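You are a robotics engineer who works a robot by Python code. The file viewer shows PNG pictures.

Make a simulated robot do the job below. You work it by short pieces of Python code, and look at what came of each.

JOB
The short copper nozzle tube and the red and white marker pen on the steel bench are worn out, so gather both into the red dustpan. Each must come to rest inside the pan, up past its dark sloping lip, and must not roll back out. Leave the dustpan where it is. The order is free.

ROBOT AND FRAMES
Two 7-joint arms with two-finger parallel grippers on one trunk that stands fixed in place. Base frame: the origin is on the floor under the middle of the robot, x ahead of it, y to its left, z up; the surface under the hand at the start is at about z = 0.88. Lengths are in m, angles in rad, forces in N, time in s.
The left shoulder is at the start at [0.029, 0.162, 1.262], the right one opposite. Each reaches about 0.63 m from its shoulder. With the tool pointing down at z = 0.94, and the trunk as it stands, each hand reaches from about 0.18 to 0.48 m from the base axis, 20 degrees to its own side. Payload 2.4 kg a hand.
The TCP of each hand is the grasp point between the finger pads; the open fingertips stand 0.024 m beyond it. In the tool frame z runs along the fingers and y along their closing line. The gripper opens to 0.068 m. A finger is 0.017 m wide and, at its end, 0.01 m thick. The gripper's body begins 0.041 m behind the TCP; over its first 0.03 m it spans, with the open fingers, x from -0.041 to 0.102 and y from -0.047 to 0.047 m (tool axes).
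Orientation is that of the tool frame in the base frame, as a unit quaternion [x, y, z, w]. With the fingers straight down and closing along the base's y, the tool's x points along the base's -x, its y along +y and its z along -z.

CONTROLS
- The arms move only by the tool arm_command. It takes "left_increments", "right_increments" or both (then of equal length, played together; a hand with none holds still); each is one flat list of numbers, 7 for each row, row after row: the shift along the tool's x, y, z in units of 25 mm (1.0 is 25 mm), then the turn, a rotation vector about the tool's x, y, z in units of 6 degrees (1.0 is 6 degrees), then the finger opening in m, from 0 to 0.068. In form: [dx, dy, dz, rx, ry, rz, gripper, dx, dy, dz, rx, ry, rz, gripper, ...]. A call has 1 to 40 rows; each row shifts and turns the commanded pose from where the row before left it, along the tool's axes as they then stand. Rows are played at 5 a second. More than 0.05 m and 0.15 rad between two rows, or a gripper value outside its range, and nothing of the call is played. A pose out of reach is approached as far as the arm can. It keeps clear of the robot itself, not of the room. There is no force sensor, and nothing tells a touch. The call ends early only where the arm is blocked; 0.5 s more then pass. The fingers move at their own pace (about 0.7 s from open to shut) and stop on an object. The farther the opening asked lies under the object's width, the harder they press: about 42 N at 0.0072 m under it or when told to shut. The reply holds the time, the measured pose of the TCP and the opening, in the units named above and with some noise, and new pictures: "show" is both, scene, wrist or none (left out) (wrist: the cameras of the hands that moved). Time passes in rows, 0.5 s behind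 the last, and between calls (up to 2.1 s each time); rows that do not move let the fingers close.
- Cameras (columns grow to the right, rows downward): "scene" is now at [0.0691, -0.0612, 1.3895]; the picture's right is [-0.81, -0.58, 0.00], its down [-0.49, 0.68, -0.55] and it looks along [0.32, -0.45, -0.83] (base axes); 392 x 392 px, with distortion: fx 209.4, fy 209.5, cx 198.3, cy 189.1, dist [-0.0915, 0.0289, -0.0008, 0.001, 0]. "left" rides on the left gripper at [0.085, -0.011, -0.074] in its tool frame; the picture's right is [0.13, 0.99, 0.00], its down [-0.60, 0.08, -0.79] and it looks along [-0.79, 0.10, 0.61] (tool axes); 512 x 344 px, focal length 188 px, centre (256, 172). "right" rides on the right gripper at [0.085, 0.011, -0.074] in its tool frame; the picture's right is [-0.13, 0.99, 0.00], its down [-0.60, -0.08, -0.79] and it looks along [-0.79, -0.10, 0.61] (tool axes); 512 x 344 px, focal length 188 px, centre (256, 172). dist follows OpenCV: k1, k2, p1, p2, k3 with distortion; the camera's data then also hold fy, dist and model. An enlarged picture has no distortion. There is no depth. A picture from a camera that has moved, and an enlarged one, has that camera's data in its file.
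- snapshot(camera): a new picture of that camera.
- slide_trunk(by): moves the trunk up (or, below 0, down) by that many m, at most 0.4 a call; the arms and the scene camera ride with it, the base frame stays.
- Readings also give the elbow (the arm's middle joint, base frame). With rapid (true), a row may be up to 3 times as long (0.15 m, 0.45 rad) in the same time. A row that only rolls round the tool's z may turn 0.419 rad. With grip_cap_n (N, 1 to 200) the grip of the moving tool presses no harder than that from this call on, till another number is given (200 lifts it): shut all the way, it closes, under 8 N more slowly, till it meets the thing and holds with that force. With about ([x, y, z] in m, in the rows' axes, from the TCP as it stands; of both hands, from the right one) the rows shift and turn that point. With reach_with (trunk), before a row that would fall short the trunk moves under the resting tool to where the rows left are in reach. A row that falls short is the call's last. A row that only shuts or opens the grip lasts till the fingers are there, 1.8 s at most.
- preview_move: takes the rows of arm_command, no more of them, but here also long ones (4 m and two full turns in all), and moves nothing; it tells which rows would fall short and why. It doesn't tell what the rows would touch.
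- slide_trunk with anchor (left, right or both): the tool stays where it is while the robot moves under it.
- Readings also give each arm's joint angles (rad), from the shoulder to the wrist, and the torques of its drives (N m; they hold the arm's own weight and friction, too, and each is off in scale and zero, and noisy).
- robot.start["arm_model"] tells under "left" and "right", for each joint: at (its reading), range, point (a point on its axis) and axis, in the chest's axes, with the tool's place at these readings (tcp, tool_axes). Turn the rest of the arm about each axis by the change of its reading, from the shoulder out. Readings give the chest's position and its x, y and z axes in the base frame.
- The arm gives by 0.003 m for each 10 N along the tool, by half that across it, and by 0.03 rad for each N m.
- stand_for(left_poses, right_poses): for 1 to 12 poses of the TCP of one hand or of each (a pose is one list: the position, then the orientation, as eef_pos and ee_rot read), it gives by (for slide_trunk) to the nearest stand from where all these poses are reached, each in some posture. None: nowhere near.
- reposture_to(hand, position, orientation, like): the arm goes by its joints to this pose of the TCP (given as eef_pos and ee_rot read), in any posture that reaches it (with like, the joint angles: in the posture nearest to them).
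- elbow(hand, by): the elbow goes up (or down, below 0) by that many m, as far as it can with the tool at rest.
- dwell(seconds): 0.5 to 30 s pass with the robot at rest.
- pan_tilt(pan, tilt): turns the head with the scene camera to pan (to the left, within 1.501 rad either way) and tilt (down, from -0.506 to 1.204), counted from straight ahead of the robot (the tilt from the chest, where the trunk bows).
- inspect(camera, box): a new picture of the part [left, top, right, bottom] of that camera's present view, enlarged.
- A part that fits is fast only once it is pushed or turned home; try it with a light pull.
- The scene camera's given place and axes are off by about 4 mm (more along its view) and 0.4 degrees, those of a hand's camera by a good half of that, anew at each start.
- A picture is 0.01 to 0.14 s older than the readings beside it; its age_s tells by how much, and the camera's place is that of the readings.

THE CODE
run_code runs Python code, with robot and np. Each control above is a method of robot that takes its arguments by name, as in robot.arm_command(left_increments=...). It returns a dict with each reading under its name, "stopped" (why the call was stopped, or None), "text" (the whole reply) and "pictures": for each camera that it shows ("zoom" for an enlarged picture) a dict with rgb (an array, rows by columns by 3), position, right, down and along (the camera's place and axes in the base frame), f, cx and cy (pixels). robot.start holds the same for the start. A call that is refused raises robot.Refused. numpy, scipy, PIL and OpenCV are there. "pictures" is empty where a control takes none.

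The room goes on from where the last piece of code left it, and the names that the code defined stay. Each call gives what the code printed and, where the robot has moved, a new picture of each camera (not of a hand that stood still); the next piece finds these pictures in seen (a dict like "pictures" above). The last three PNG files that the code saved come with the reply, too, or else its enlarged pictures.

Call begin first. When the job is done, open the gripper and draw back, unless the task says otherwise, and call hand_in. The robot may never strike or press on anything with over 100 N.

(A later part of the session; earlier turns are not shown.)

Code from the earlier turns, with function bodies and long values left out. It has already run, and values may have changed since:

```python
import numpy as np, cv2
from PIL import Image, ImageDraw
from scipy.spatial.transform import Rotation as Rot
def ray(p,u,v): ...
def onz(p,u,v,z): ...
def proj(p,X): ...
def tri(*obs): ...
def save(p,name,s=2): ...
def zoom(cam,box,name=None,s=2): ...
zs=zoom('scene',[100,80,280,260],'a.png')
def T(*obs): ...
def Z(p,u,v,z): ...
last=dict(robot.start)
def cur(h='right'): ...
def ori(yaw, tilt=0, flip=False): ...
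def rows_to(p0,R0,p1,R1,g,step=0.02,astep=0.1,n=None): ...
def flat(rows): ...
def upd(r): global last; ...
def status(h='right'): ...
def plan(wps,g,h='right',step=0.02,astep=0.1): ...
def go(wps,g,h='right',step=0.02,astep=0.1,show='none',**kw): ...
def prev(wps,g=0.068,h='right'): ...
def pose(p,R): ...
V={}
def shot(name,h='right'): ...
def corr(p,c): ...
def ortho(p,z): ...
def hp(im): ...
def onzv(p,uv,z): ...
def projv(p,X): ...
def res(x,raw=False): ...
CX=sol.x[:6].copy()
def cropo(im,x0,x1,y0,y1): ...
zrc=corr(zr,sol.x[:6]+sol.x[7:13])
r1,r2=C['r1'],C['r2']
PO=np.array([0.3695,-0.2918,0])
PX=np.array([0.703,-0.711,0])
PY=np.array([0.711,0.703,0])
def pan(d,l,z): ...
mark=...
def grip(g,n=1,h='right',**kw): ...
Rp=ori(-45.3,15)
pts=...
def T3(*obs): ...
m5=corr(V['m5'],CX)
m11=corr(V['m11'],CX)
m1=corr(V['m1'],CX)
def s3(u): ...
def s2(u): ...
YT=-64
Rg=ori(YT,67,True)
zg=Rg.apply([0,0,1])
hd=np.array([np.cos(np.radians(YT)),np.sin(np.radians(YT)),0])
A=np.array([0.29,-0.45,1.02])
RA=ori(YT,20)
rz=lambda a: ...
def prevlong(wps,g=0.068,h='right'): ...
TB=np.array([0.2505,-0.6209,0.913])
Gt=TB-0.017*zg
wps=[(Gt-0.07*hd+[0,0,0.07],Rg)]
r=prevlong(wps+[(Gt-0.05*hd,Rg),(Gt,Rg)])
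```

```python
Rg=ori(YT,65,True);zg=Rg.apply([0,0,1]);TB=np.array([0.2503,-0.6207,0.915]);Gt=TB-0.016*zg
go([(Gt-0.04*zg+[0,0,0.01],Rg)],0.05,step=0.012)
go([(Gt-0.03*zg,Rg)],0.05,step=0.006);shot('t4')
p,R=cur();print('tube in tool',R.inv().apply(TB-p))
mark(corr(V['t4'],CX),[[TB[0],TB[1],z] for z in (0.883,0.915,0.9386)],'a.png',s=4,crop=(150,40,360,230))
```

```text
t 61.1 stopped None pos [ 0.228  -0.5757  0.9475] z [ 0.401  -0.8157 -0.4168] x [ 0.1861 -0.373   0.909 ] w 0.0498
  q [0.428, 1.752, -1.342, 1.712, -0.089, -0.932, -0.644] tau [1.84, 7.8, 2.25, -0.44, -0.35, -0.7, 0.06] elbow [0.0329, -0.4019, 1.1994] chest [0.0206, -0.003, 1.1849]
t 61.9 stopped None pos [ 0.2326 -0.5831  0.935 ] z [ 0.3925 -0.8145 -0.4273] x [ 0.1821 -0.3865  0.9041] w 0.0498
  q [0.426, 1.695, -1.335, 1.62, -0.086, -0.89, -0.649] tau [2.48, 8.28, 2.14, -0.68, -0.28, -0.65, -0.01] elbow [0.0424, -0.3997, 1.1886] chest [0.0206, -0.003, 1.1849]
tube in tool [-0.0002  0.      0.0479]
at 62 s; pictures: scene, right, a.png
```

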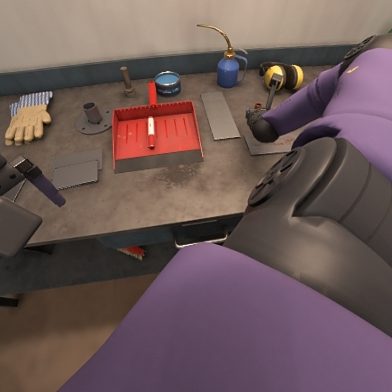

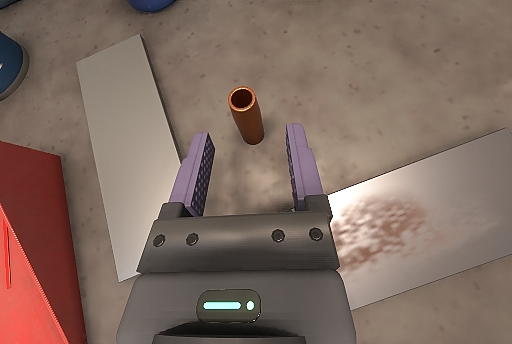

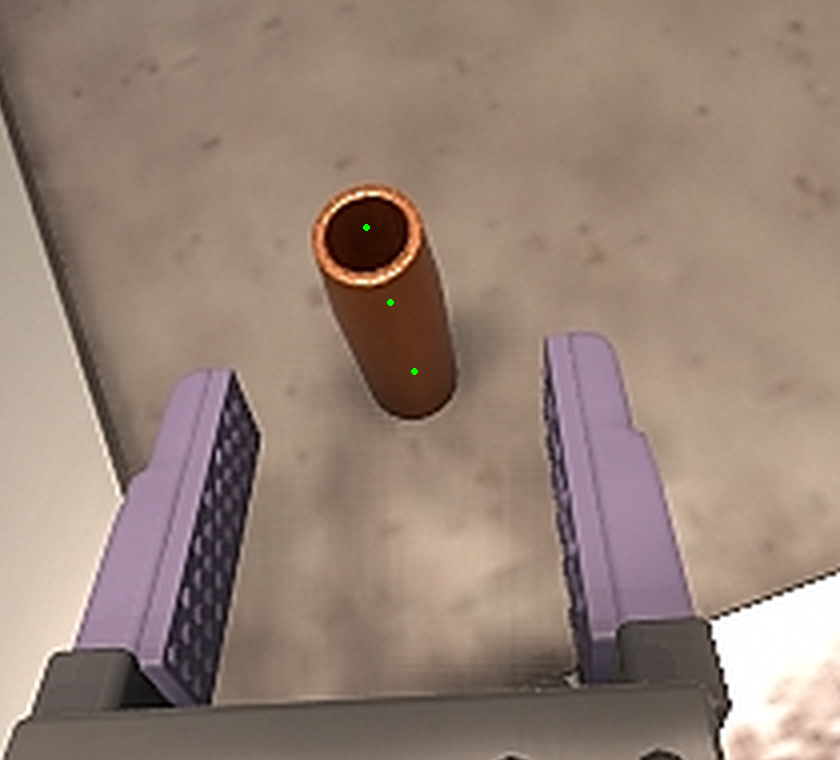

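```python
go([(Gt,Rg)],0.05,step=0.006);shot('t5')
p,R=cur();print('tube in tool',R.inv().apply(TB-p))
mark(corr(V['t5'],CX),[[TB[0],TB[1],z] for z in (0.883,0.915,0.9386)],'a.png',s=4,crop=(150,40,360,230))
```

```text
t 64.1 stopped None pos [ 0.2452 -0.6082  0.923 ] z [ 0.3961 -0.815  -0.4228] x [ 0.1809 -0.3822  0.9062] w 0.0498
  q [0.435, 1.588, -1.309, 1.391, -0.101, -0.766, -0.674] tau [2.15, 7.77, 2.06, -1.32, -0.37, -0.52, 0.06] elbow [0.0506, -0.4018, 1.1657] chest [0.0207, -0.003, 1.1849]
tube in tool [-0.0014  0.0008  0.0157]
at 65 s; pictures: scene, right, a.png
```

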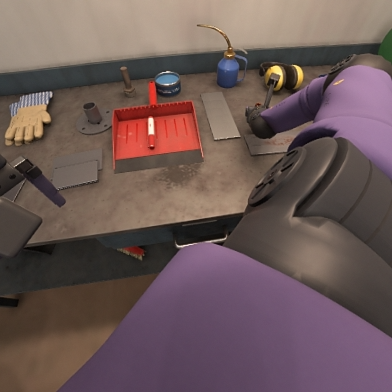

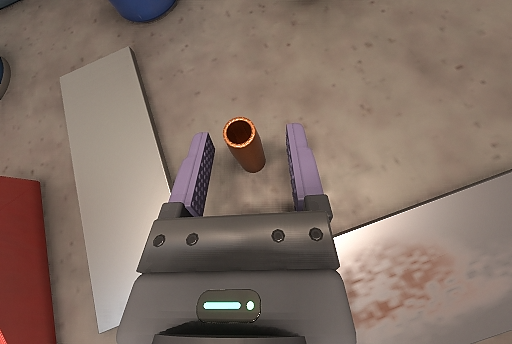

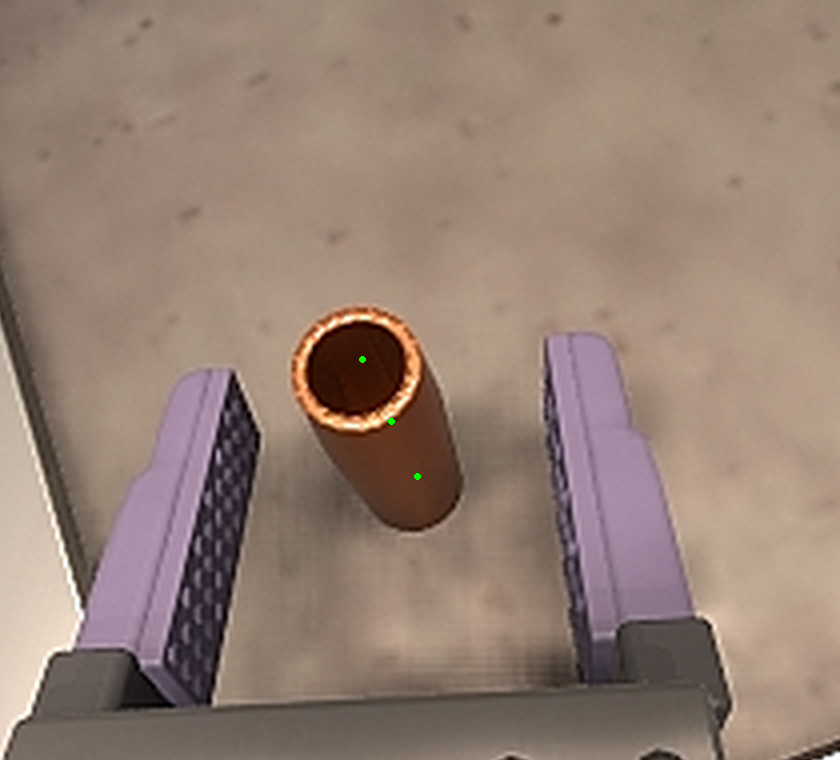

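```python
grip(0.036,2);grip(0.027,2)
grip(0.0,2,grip_cap_n=20);shot('t6')
pG,RG=cur();print(last['right_width'])
if 0.013<last['right_width']<0.025:
    go([(pG+[0,0,0.03],None)],0.0,step=0.008);shot('t7')
im=np.hstack([V['t6']['rgb'][40:230,150:360],V['t7']['rgb'][40:230,150:360]])
Image.fromarray(im).resize((im.shape[1]*3,im.shape[0]*3),Image.LANCZOS).save('a.png')
```

```text
t 65.7 stopped None pos [ 0.245  -0.6083  0.9215] z [ 0.3988 -0.8169 -0.4168] x [ 0.178  -0.3768  0.909 ] w 0.0377
  q [0.433, 1.587, -1.311, 1.395, -0.108, -0.773, -0.667] tau [2.78, 8.38, 2.25, -1.07, -0.29, -0.58, 0.01] elbow [0.0506, -0.4018, 1.1657] chest [0.0206, -0.003, 1.1849]
t 66.9 stopped None pos [ 0.2454 -0.6085  0.9216] z [ 0.395 -0.816 -0.422] x [ 0.1814 -0.381   0.9066] w 0.0265
  q [0.435, 1.588, -1.309, 1.393, -0.099, -0.768, -0.677] tau [2.55, 8.37, 2.15, -1.04, -0.3, -0.59, 0.04] elbow [0.0506, -0.4018, 1.1657] chest [0.0206, -0.003, 1.1849]
t 67.9 stopped None pos [ 0.2455 -0.6085  0.9214] z [ 0.3955 -0.8175 -0.4185] x [ 0.1807 -0.3776  0.9082] w 0.0196
  q [0.435, 1.583, -1.309, 1.389, -0.105, -0.773, -0.674] tau [2.03, 7.37, 1.93, -0.77, -0.28, -0.54, 0.05] elbow [0.047, -0.4047, 1.1618] chest [0.0205, -0.0028, 1.1849]
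0.0196
t 69.8 stopped None pos [ 0.2459 -0.6083  0.9521] z [ 0.3946 -0.8177 -0.4191] x [ 0.1796 -0.3786  0.908 ] w 0.0196
  q [0.45, 1.689, -1.281, 1.496, -0.037, -0.773, -0.738] tau [2.04, 8.52, 2.26, -1.33, -0.41, -0.53, 0.04] elbow [0.0424, -0.4038, 1.1882] chest [0.0207, -0.0031, 1.1849]
at 70 s; pictures: scene, right, a.png
```

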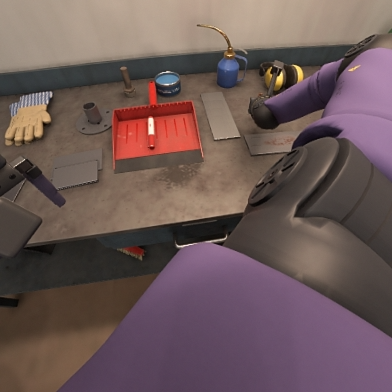

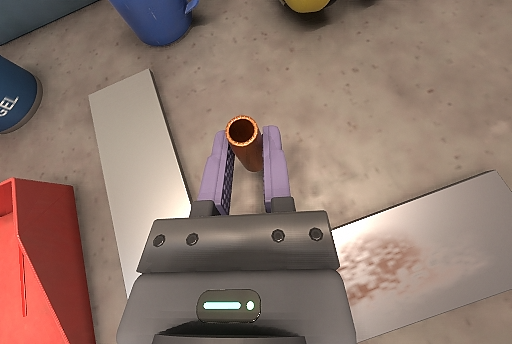

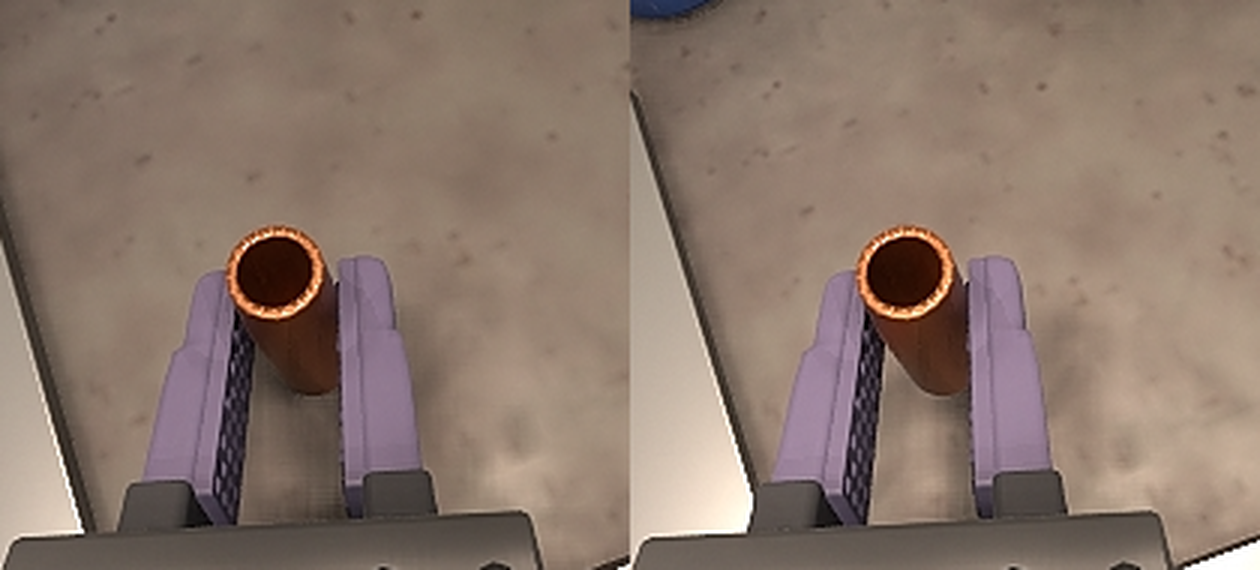

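```python
tb=RG.inv().apply(np.array([0.2499,-0.6197,0.883])-pG);tt=RG.inv().apply(np.array([0.2499,-0.6197,0.9386])-pG)
print(tb,tt)
Rq=ori(-45.3,23);FL=0.886;rad=0.0102
offs=Rq.apply(np.array([tb,tt]));print(offs)
zq=FL+rad-offs[0,2];c=offs.mean(0)
Q=pan(0.148,-0.045,0)-[c[0],c[1],0]+[0,0,zq];print('Q',Q,'fingertip low',Q[2]+min(Rq.apply([s*0.0085,0,0.024])[2] for s in(-1,1)),'cam corner',Q+Rq.apply([0.102,0,-0.041]))
p,R=cur()
wps1=[(p-0.03*hd+[0,0,0.05],R),(A,RA*rz(-180))]
wps2=[(A,RA*rz(-90)),(A,RA)]
wps3=[(Q-0.03*PX+[0,0,0.095],Rq),(Q+[0,0,0.04],Rq)]
r=prevlong(wps1+wps2+wps3+[(Q,Rq)],0.0)
if 'every row' in r['text']:
    go(wps1,0.0,step=0.015,astep=0.08)
    go(wps2,0.0,astep=0.1);shot('t8');save(V['t8'],'a.png')
```

```text
[-0.0298  0.001   0.027 ] [0.0206 0.0008 0.0037]
[[ 0.0274 -0.0263 -0.0132]
 [-0.0118  0.0131 -0.0115]]
Q [ 0.4337 -0.422   0.9094] fingertip low 0.8839710586125792 cam corner [ 0.3564 -0.3439  0.9073]
18 every row is in reach
t 73.5 stopped None pos [ 0.2915 -0.448   1.0206] z [ 0.1491 -0.3014 -0.9418] x [ 0.4172 -0.8443  0.3363] w 0.0196
  q [0.258, 1.848, -0.457, 1.81, 1.429, -1.166, -1.787] tau [4.23, 7.54, 3.36, -0.45, -0.22, -0.04, 0.06] elbow [0.0502, -0.3941, 1.2397] chest [0.0212, -0.0026, 1.185]
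t 80.4 stopped None pos [ 0.2906 -0.4521  1.0189] z [ 0.1482 -0.313  -0.9381] x [-0.4131  0.8423 -0.3463] w 0.0196
  q [0.428, 1.773, -0.557, 1.813, 1.354, -1.251, 1.351] tau [4.03, 7.25, 3.47, -0.58, -0.23, 0.08, 0.03] elbow [0.044, -0.3999, 1.2198] chest [0.021, -0.0026, 1.185]
at 81 s; pictures: scene, right, a.png
```

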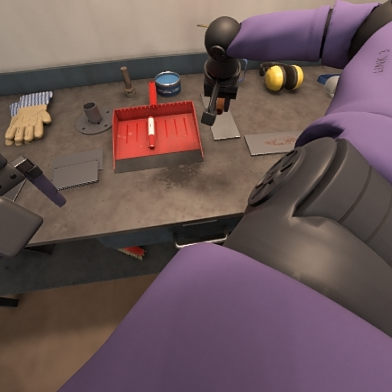

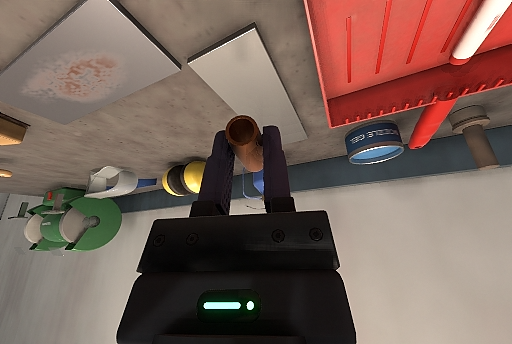

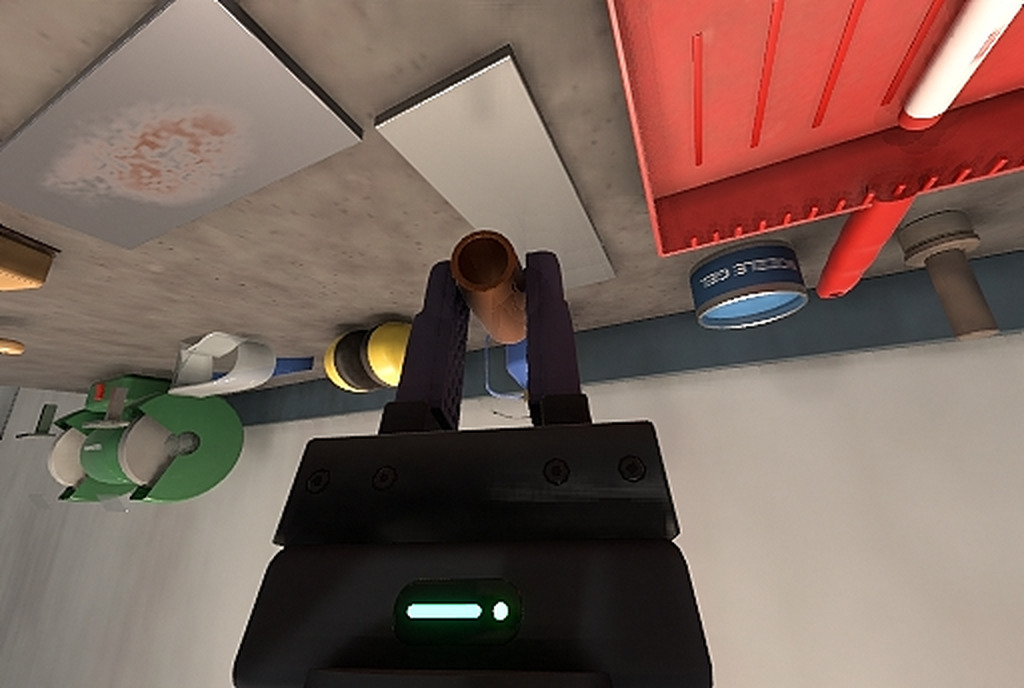

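```python
Q[2]=0.913
go([(Q-0.03*PX+[0,0,0.09],Rq),(Q+[0,0,0.035],Rq)],0.0,step=0.014,astep=0.08);shot('t9')
p,R=cur();cc=p+R.apply((tb+tt)/2)
print('tube centre in pan',(cc-PO)@PX,(cc-PO)@PY,cc[2])
mark(corr(V['t9'],CX),pts,'a.png',s=3,crop=(0,0,512,230))
```

```text
t 84.3 stopped None pos [ 0.435  -0.4204  0.949 ] z [ 0.2753 -0.2766 -0.9207] x [-0.6464  0.6556 -0.3902] w 0.0196
  q [0.871, 0.922, -0.56, 1.162, 0.749, -1.405, 0.777] tau [7.23, 4.68, 2.87, 2.19, -0.15, 0.15, 0.04] elbow [0.163, -0.3457, 1.0886] chest [0.0216, -0.0014, 1.1827]
tube centre in pan 0.14768190102410975 -0.042940649671594146 0.9367600267305686
at 85 s; pictures: scene, right, a.png
```

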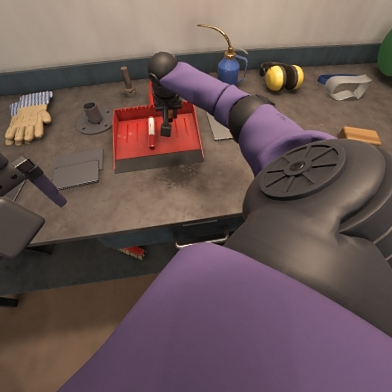

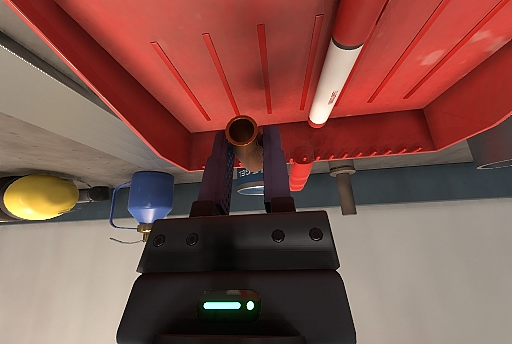

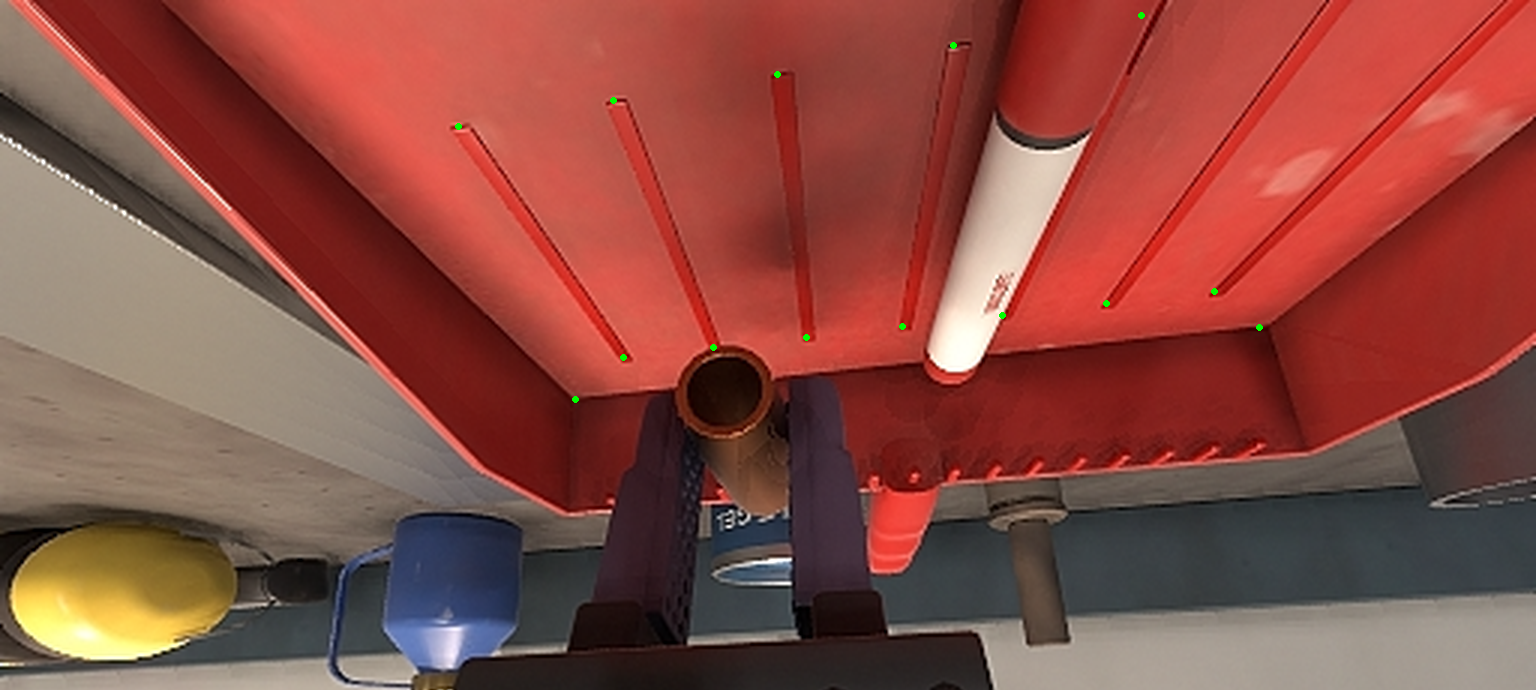

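```python
go([(Q+[0,0,0.008],Rq)],0.0,step=0.007)
go([(Q,Rq)],0.0,step=0.003);shot('t10');status()
save(V['t10'],'a.png')
```

```text
t 86.2 stopped None pos [ 0.4345 -0.4233  0.921 ] z [ 0.277  -0.2772 -0.92  ] x [-0.6458  0.6552 -0.3919] w 0.0196
  q [0.826, 0.894, -0.564, 1.101, 0.731, -1.316, 0.77] tau [7.41, 4.8, 2.8, 2.16, -0.12, 0.13, 0.01] elbow [0.1648, -0.3384, 1.0814] chest [0.0216, -0.0014, 1.1827]
t 87.1 stopped None pos [ 0.4342 -0.4207  0.9131] z [ 0.2724 -0.2779 -0.9212] x [-0.6458  0.6569 -0.3891] w 0.0196
  q [0.815, 0.881, -0.567, 1.086, 0.726, -1.295, 0.77] tau [7.52, 4.03, 2.48, 1.96, -0.21, 0.23, 0.03] elbow [0.1639, -0.3376, 1.0782] chest [0.0216, -0.0014, 1.1827]
t 87.6 stopped None pos [ 0.4343 -0.4205  0.9132] z [ 0.2724 -0.2779 -0.9212] x [-0.6458  0.6569 -0.3891] w 0.0196
  q [0.815, 0.881, -0.567, 1.086, 0.726, -1.295, 0.77] tau [7.59, 4.38, 2.63, 2.1, -0.19, 0.24, 0.03] elbow [0.1639, -0.3376, 1.0782] chest [0.0216, -0.0014, 1.1827]
at 88 s; pictures: scene, right, a.png
```

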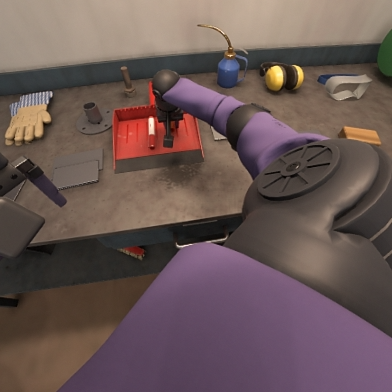

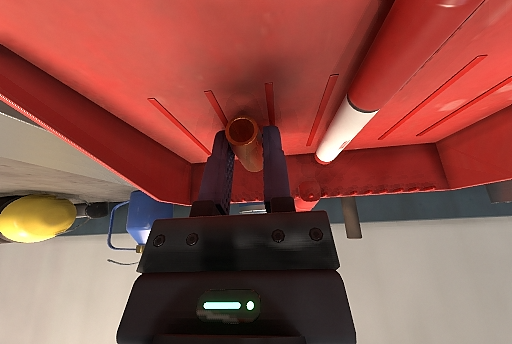

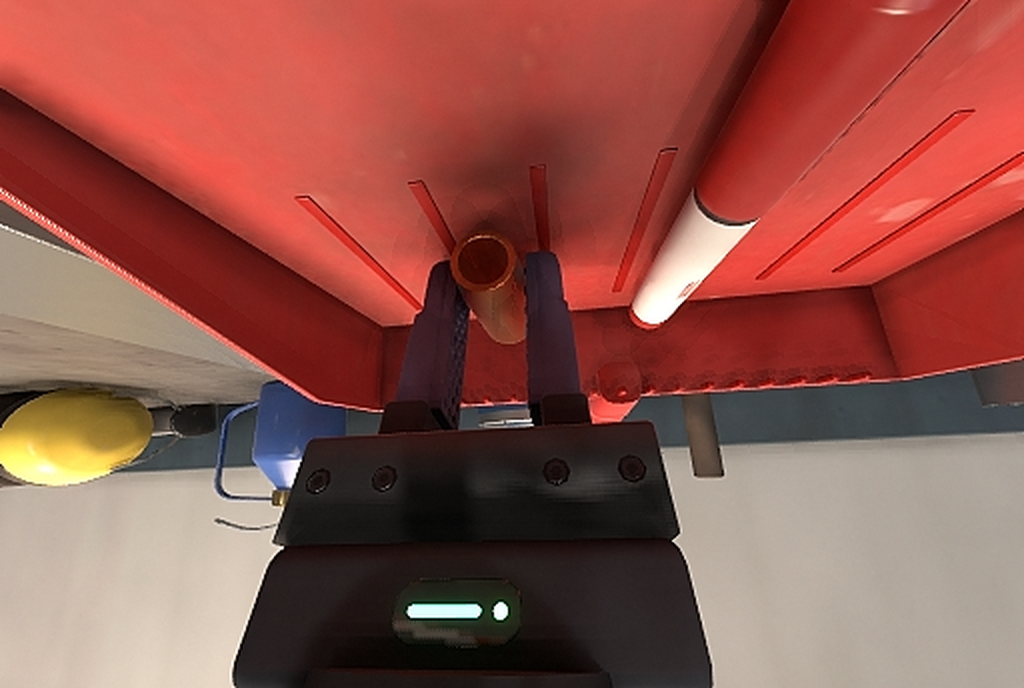

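```python
grip(0.0235,3);upd(robot.dwell(seconds=1.0));shot('t11')
grip(0.032,2);shot('t12')
p,R=cur();go([(p+[0,0,0.04],None)],0.032,step=0.007);shot('t13')
im=np.hstack([V[n]['rgb'][40:230,130:400] for n in('t11','t12','t13')])
Image.fromarray(im).resize((im.shape[1]*2,im.shape[0]*2),Image.LANCZOS).save('a.png')
```

```text
t 88.8 stopped None pos [ 0.4328 -0.4211  0.9127] z [ 0.2737 -0.2801 -0.9201] x [-0.6465  0.6547 -0.3916] w 0.024
  q [0.812, 0.881, -0.569, 1.087, 0.721, -1.292, 0.773] tau [7.35, 4.23, 2.59, 2.16, -0.19, 0.16, 0.04] elbow [0.1639, -0.3376, 1.0782] chest [0.0215, -0.0014, 1.1827]
t 91.1 stopped None pos [ 0.4337 -0.4215  0.9131] z [ 0.2737 -0.2801 -0.9201] x [-0.6465  0.6547 -0.3916] w 0.0319
  q [0.815, 0.881, -0.567, 1.084, 0.723, -1.293, 0.77] tau [7.23, 4.4, 2.56, 2.11, -0.2, 0.2, 0.02] elbow [0.1639, -0.3376, 1.0782] chest [0.0215, -0.0013, 1.1827]
t 93.1 stopped None pos [ 0.4325 -0.4219  0.953 ] z [ 0.2741 -0.28   -0.9201] x [-0.6478  0.6534 -0.3918] w 0.0319
  q [0.864, 0.929, -0.543, 1.178, 0.745, -1.417, 0.773] tau [7.76, 3.86, 2.59, 1.74, -0.18, 0.24, 0.0] elbow [0.1623, -0.3484, 1.0921] chest [0.0215, -0.0014, 1.1827]
at 94 s; pictures: scene, right, a.png
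```

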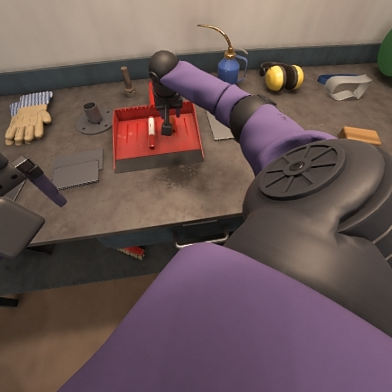

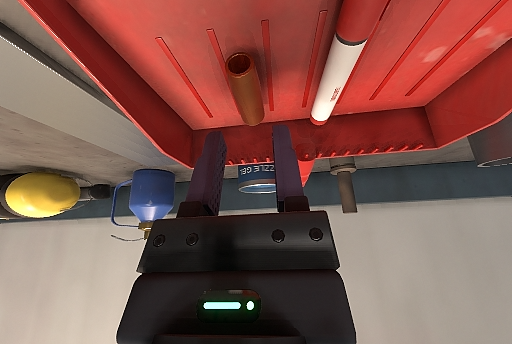

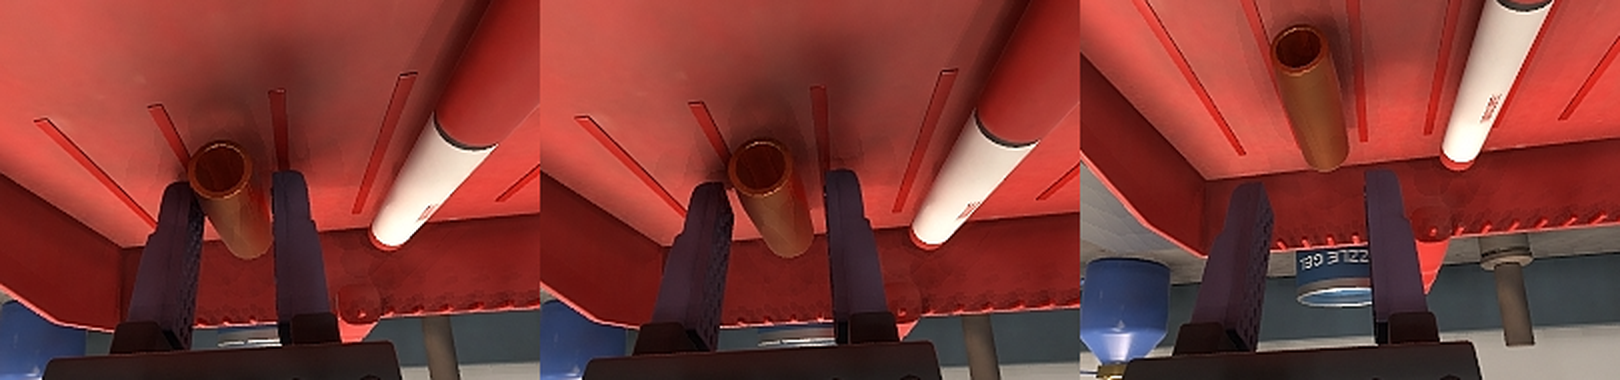

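```python
go([(pan(0.07,-0.03,1.01),Rp)],0.068,step=0.015);shot('f1')
mark(corr(V['f1'],CX),pts,'a.png',s=3,crop=(0,0,512,230))
wps=[(np.array([0.27,-0.42,1.08]),ori(-45,5))]
r=prevlong(wps)
if 'every row' in r['text']: go(wps,0.068)
r=upd(robot.slide_trunk(by=0.08));status()
za=zoom('scene',[100,80,280,260])
upd(robot.dwell(seconds=8))
zb=zoom('scene',[100,80,280,260])
im=np.hstack([zs['rgb'],za['rgb'],zb['rgb']])
Image.fromarray(im).resize((im.shape[1]*3//2,im.shape[0]*3//2),Image.LANCZOS).save('b.png')
sc=robot.snapshot(camera='scene')['pictures']['scene']
im=np.hstack([robot.start['pictures']['scene']['rgb'],sc['rgb']])[:260]
Image.fromarray(im).resize((im.shape[1]*2,im.shape[0]*2),Image.LANCZOS).save('c.png')
```

```text
t 95.3 stopped None pos [ 0.3966 -0.3609  1.0096] z [ 0.184  -0.1821 -0.9659] x [-0.6789  0.6871 -0.2588] w 0.068
  q [0.866, 0.998, -0.468, 1.55, 0.913, -1.803, 0.967] tau [7.29, 4.23, 3.14, 1.8, -0.07, 0.02, 0.05] elbow [0.1515, -0.357, 1.1037] chest [0.0214, -0.0012, 1.1827]
2 every row is in reach
t 97.8 stopped None pos [ 0.2734 -0.4212  1.0804] z [ 0.059  -0.0612 -0.9964] x [-0.705   0.7041 -0.085 ] w 0.068
  q [0.635, 1.77, -0.454, 1.737, 1.688, -1.607, 0.859] tau [3.28, 5.82, 3.73, -0.05, -0.12, -0.08, 0.06] elbow [0.039, -0.3994, 1.2225] chest [0.0217, -0.0039, 1.1807]
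t 99.3 stopped None pos [ 0.273  -0.4213  1.1622] z [ 0.059  -0.0612 -0.9964] x [-0.705   0.7041 -0.085 ] w 0.068
  q [0.536, 1.714, -0.339, 1.705, 1.648, -1.658, 0.864] tau [3.98, 6.74, 3.38, 0.07, 0.05, 0.09, 0.06] elbow [0.0389, -0.3992, 1.2953] chest [0.0142, -0.0041, 1.2591]
at 107 s; pictures: scene, right, left, a.png, b.png, c.png
```

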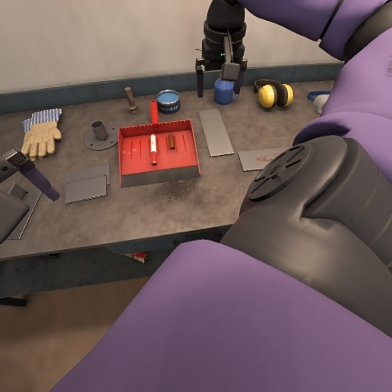

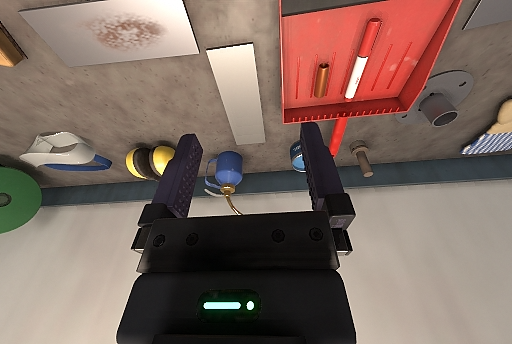

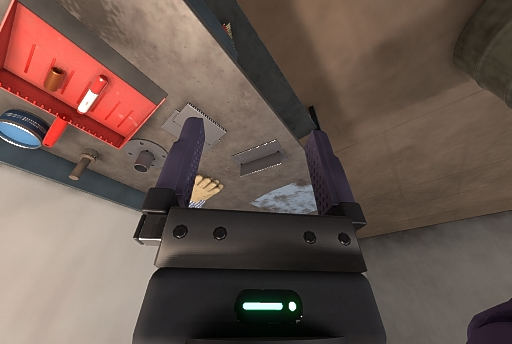

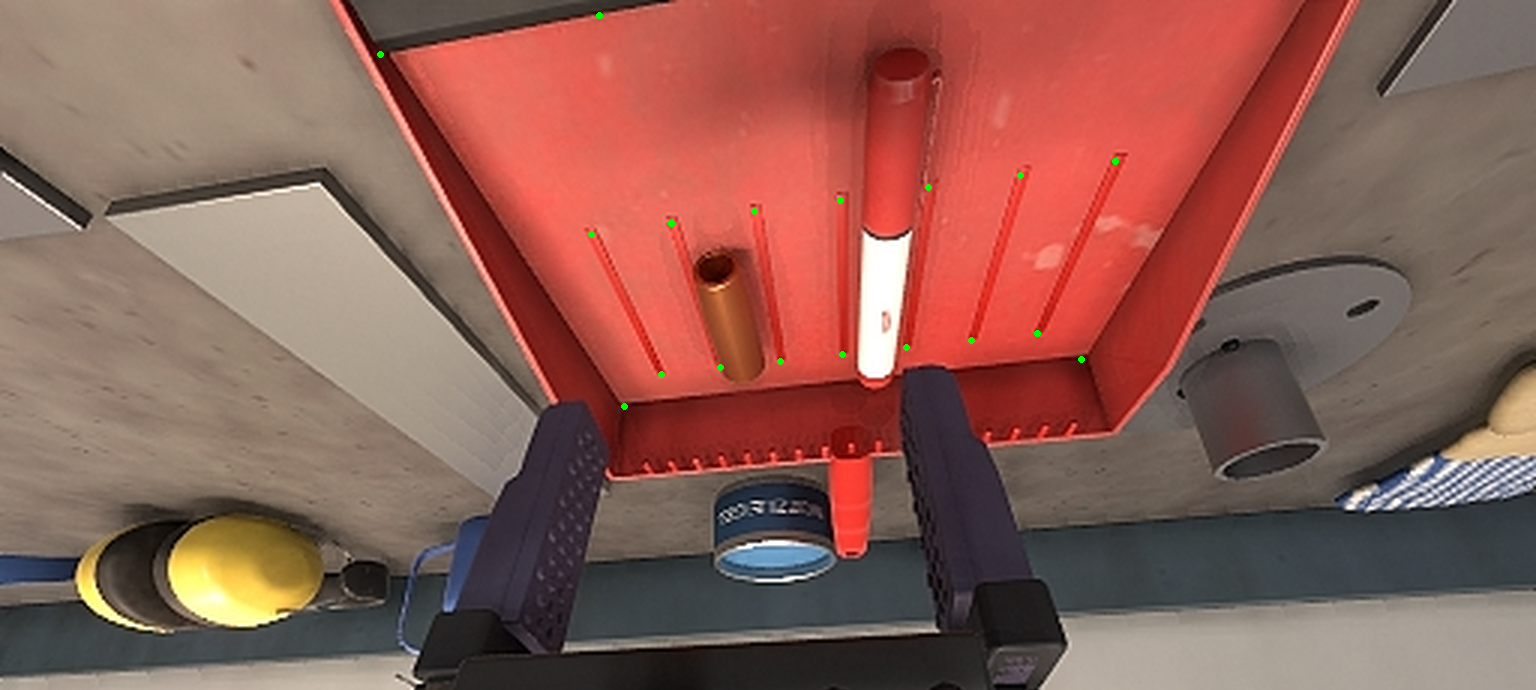

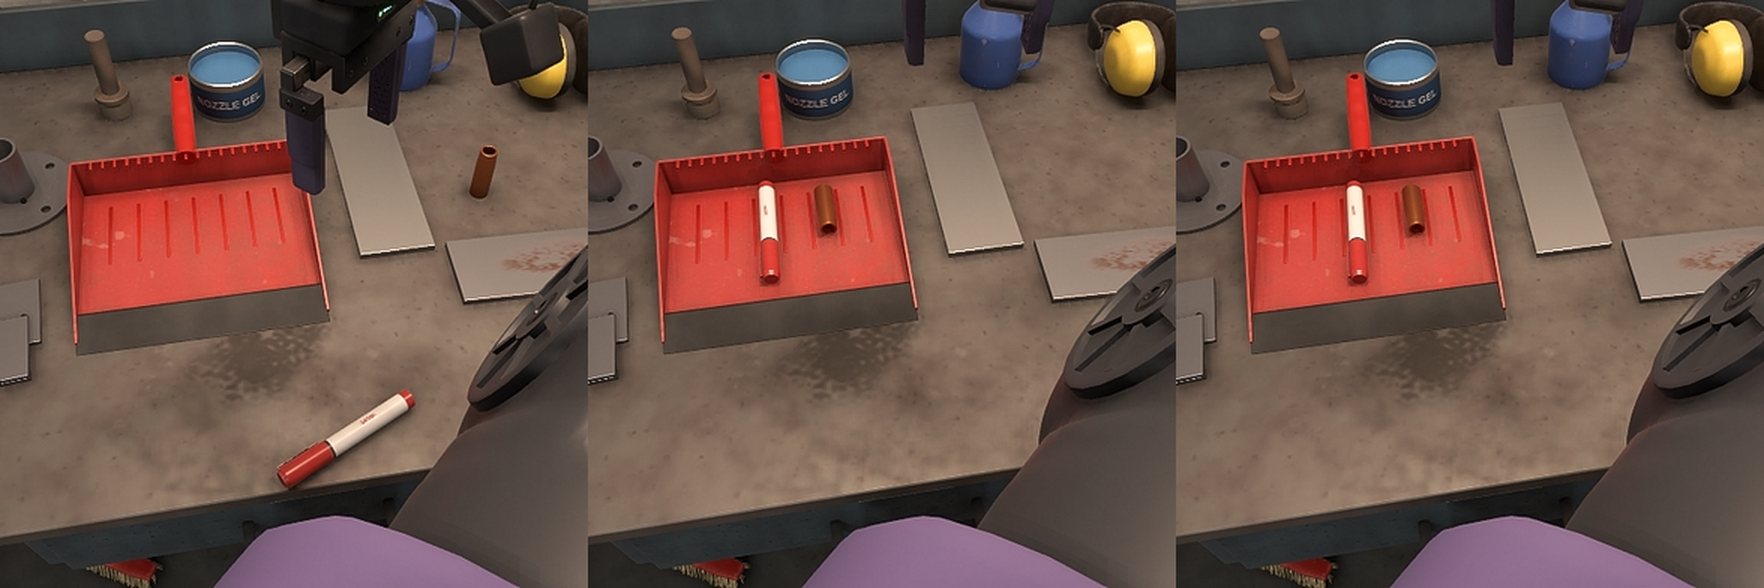

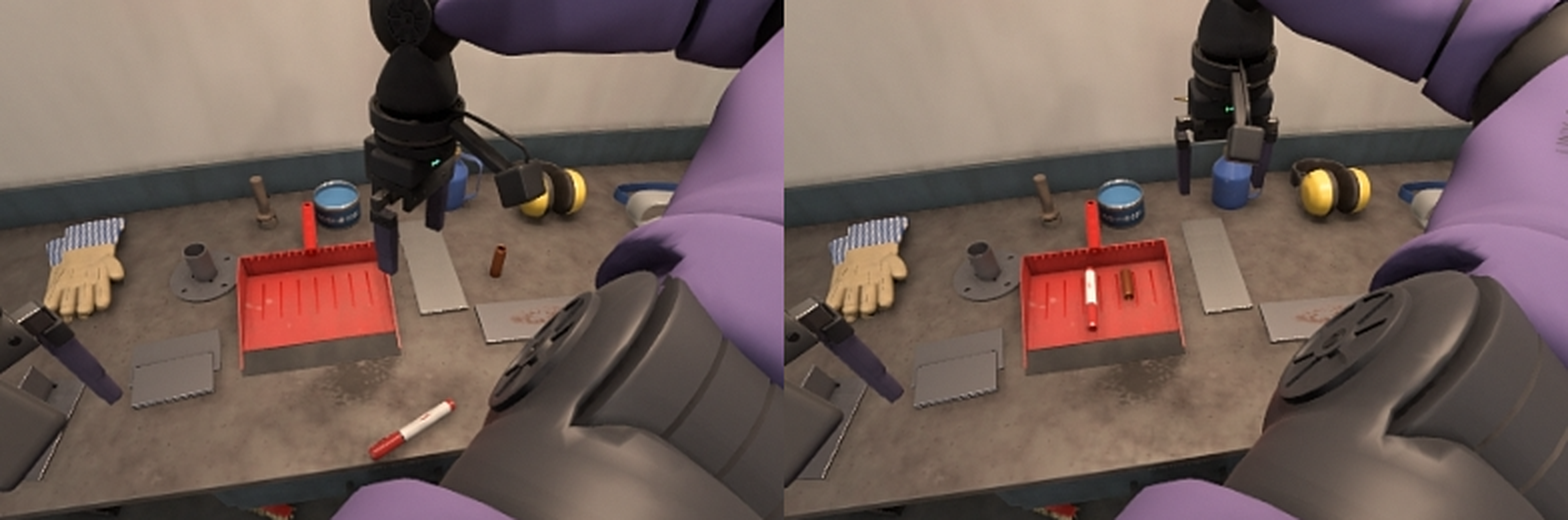

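Request:
hand_in()

```text
Handed in.
```

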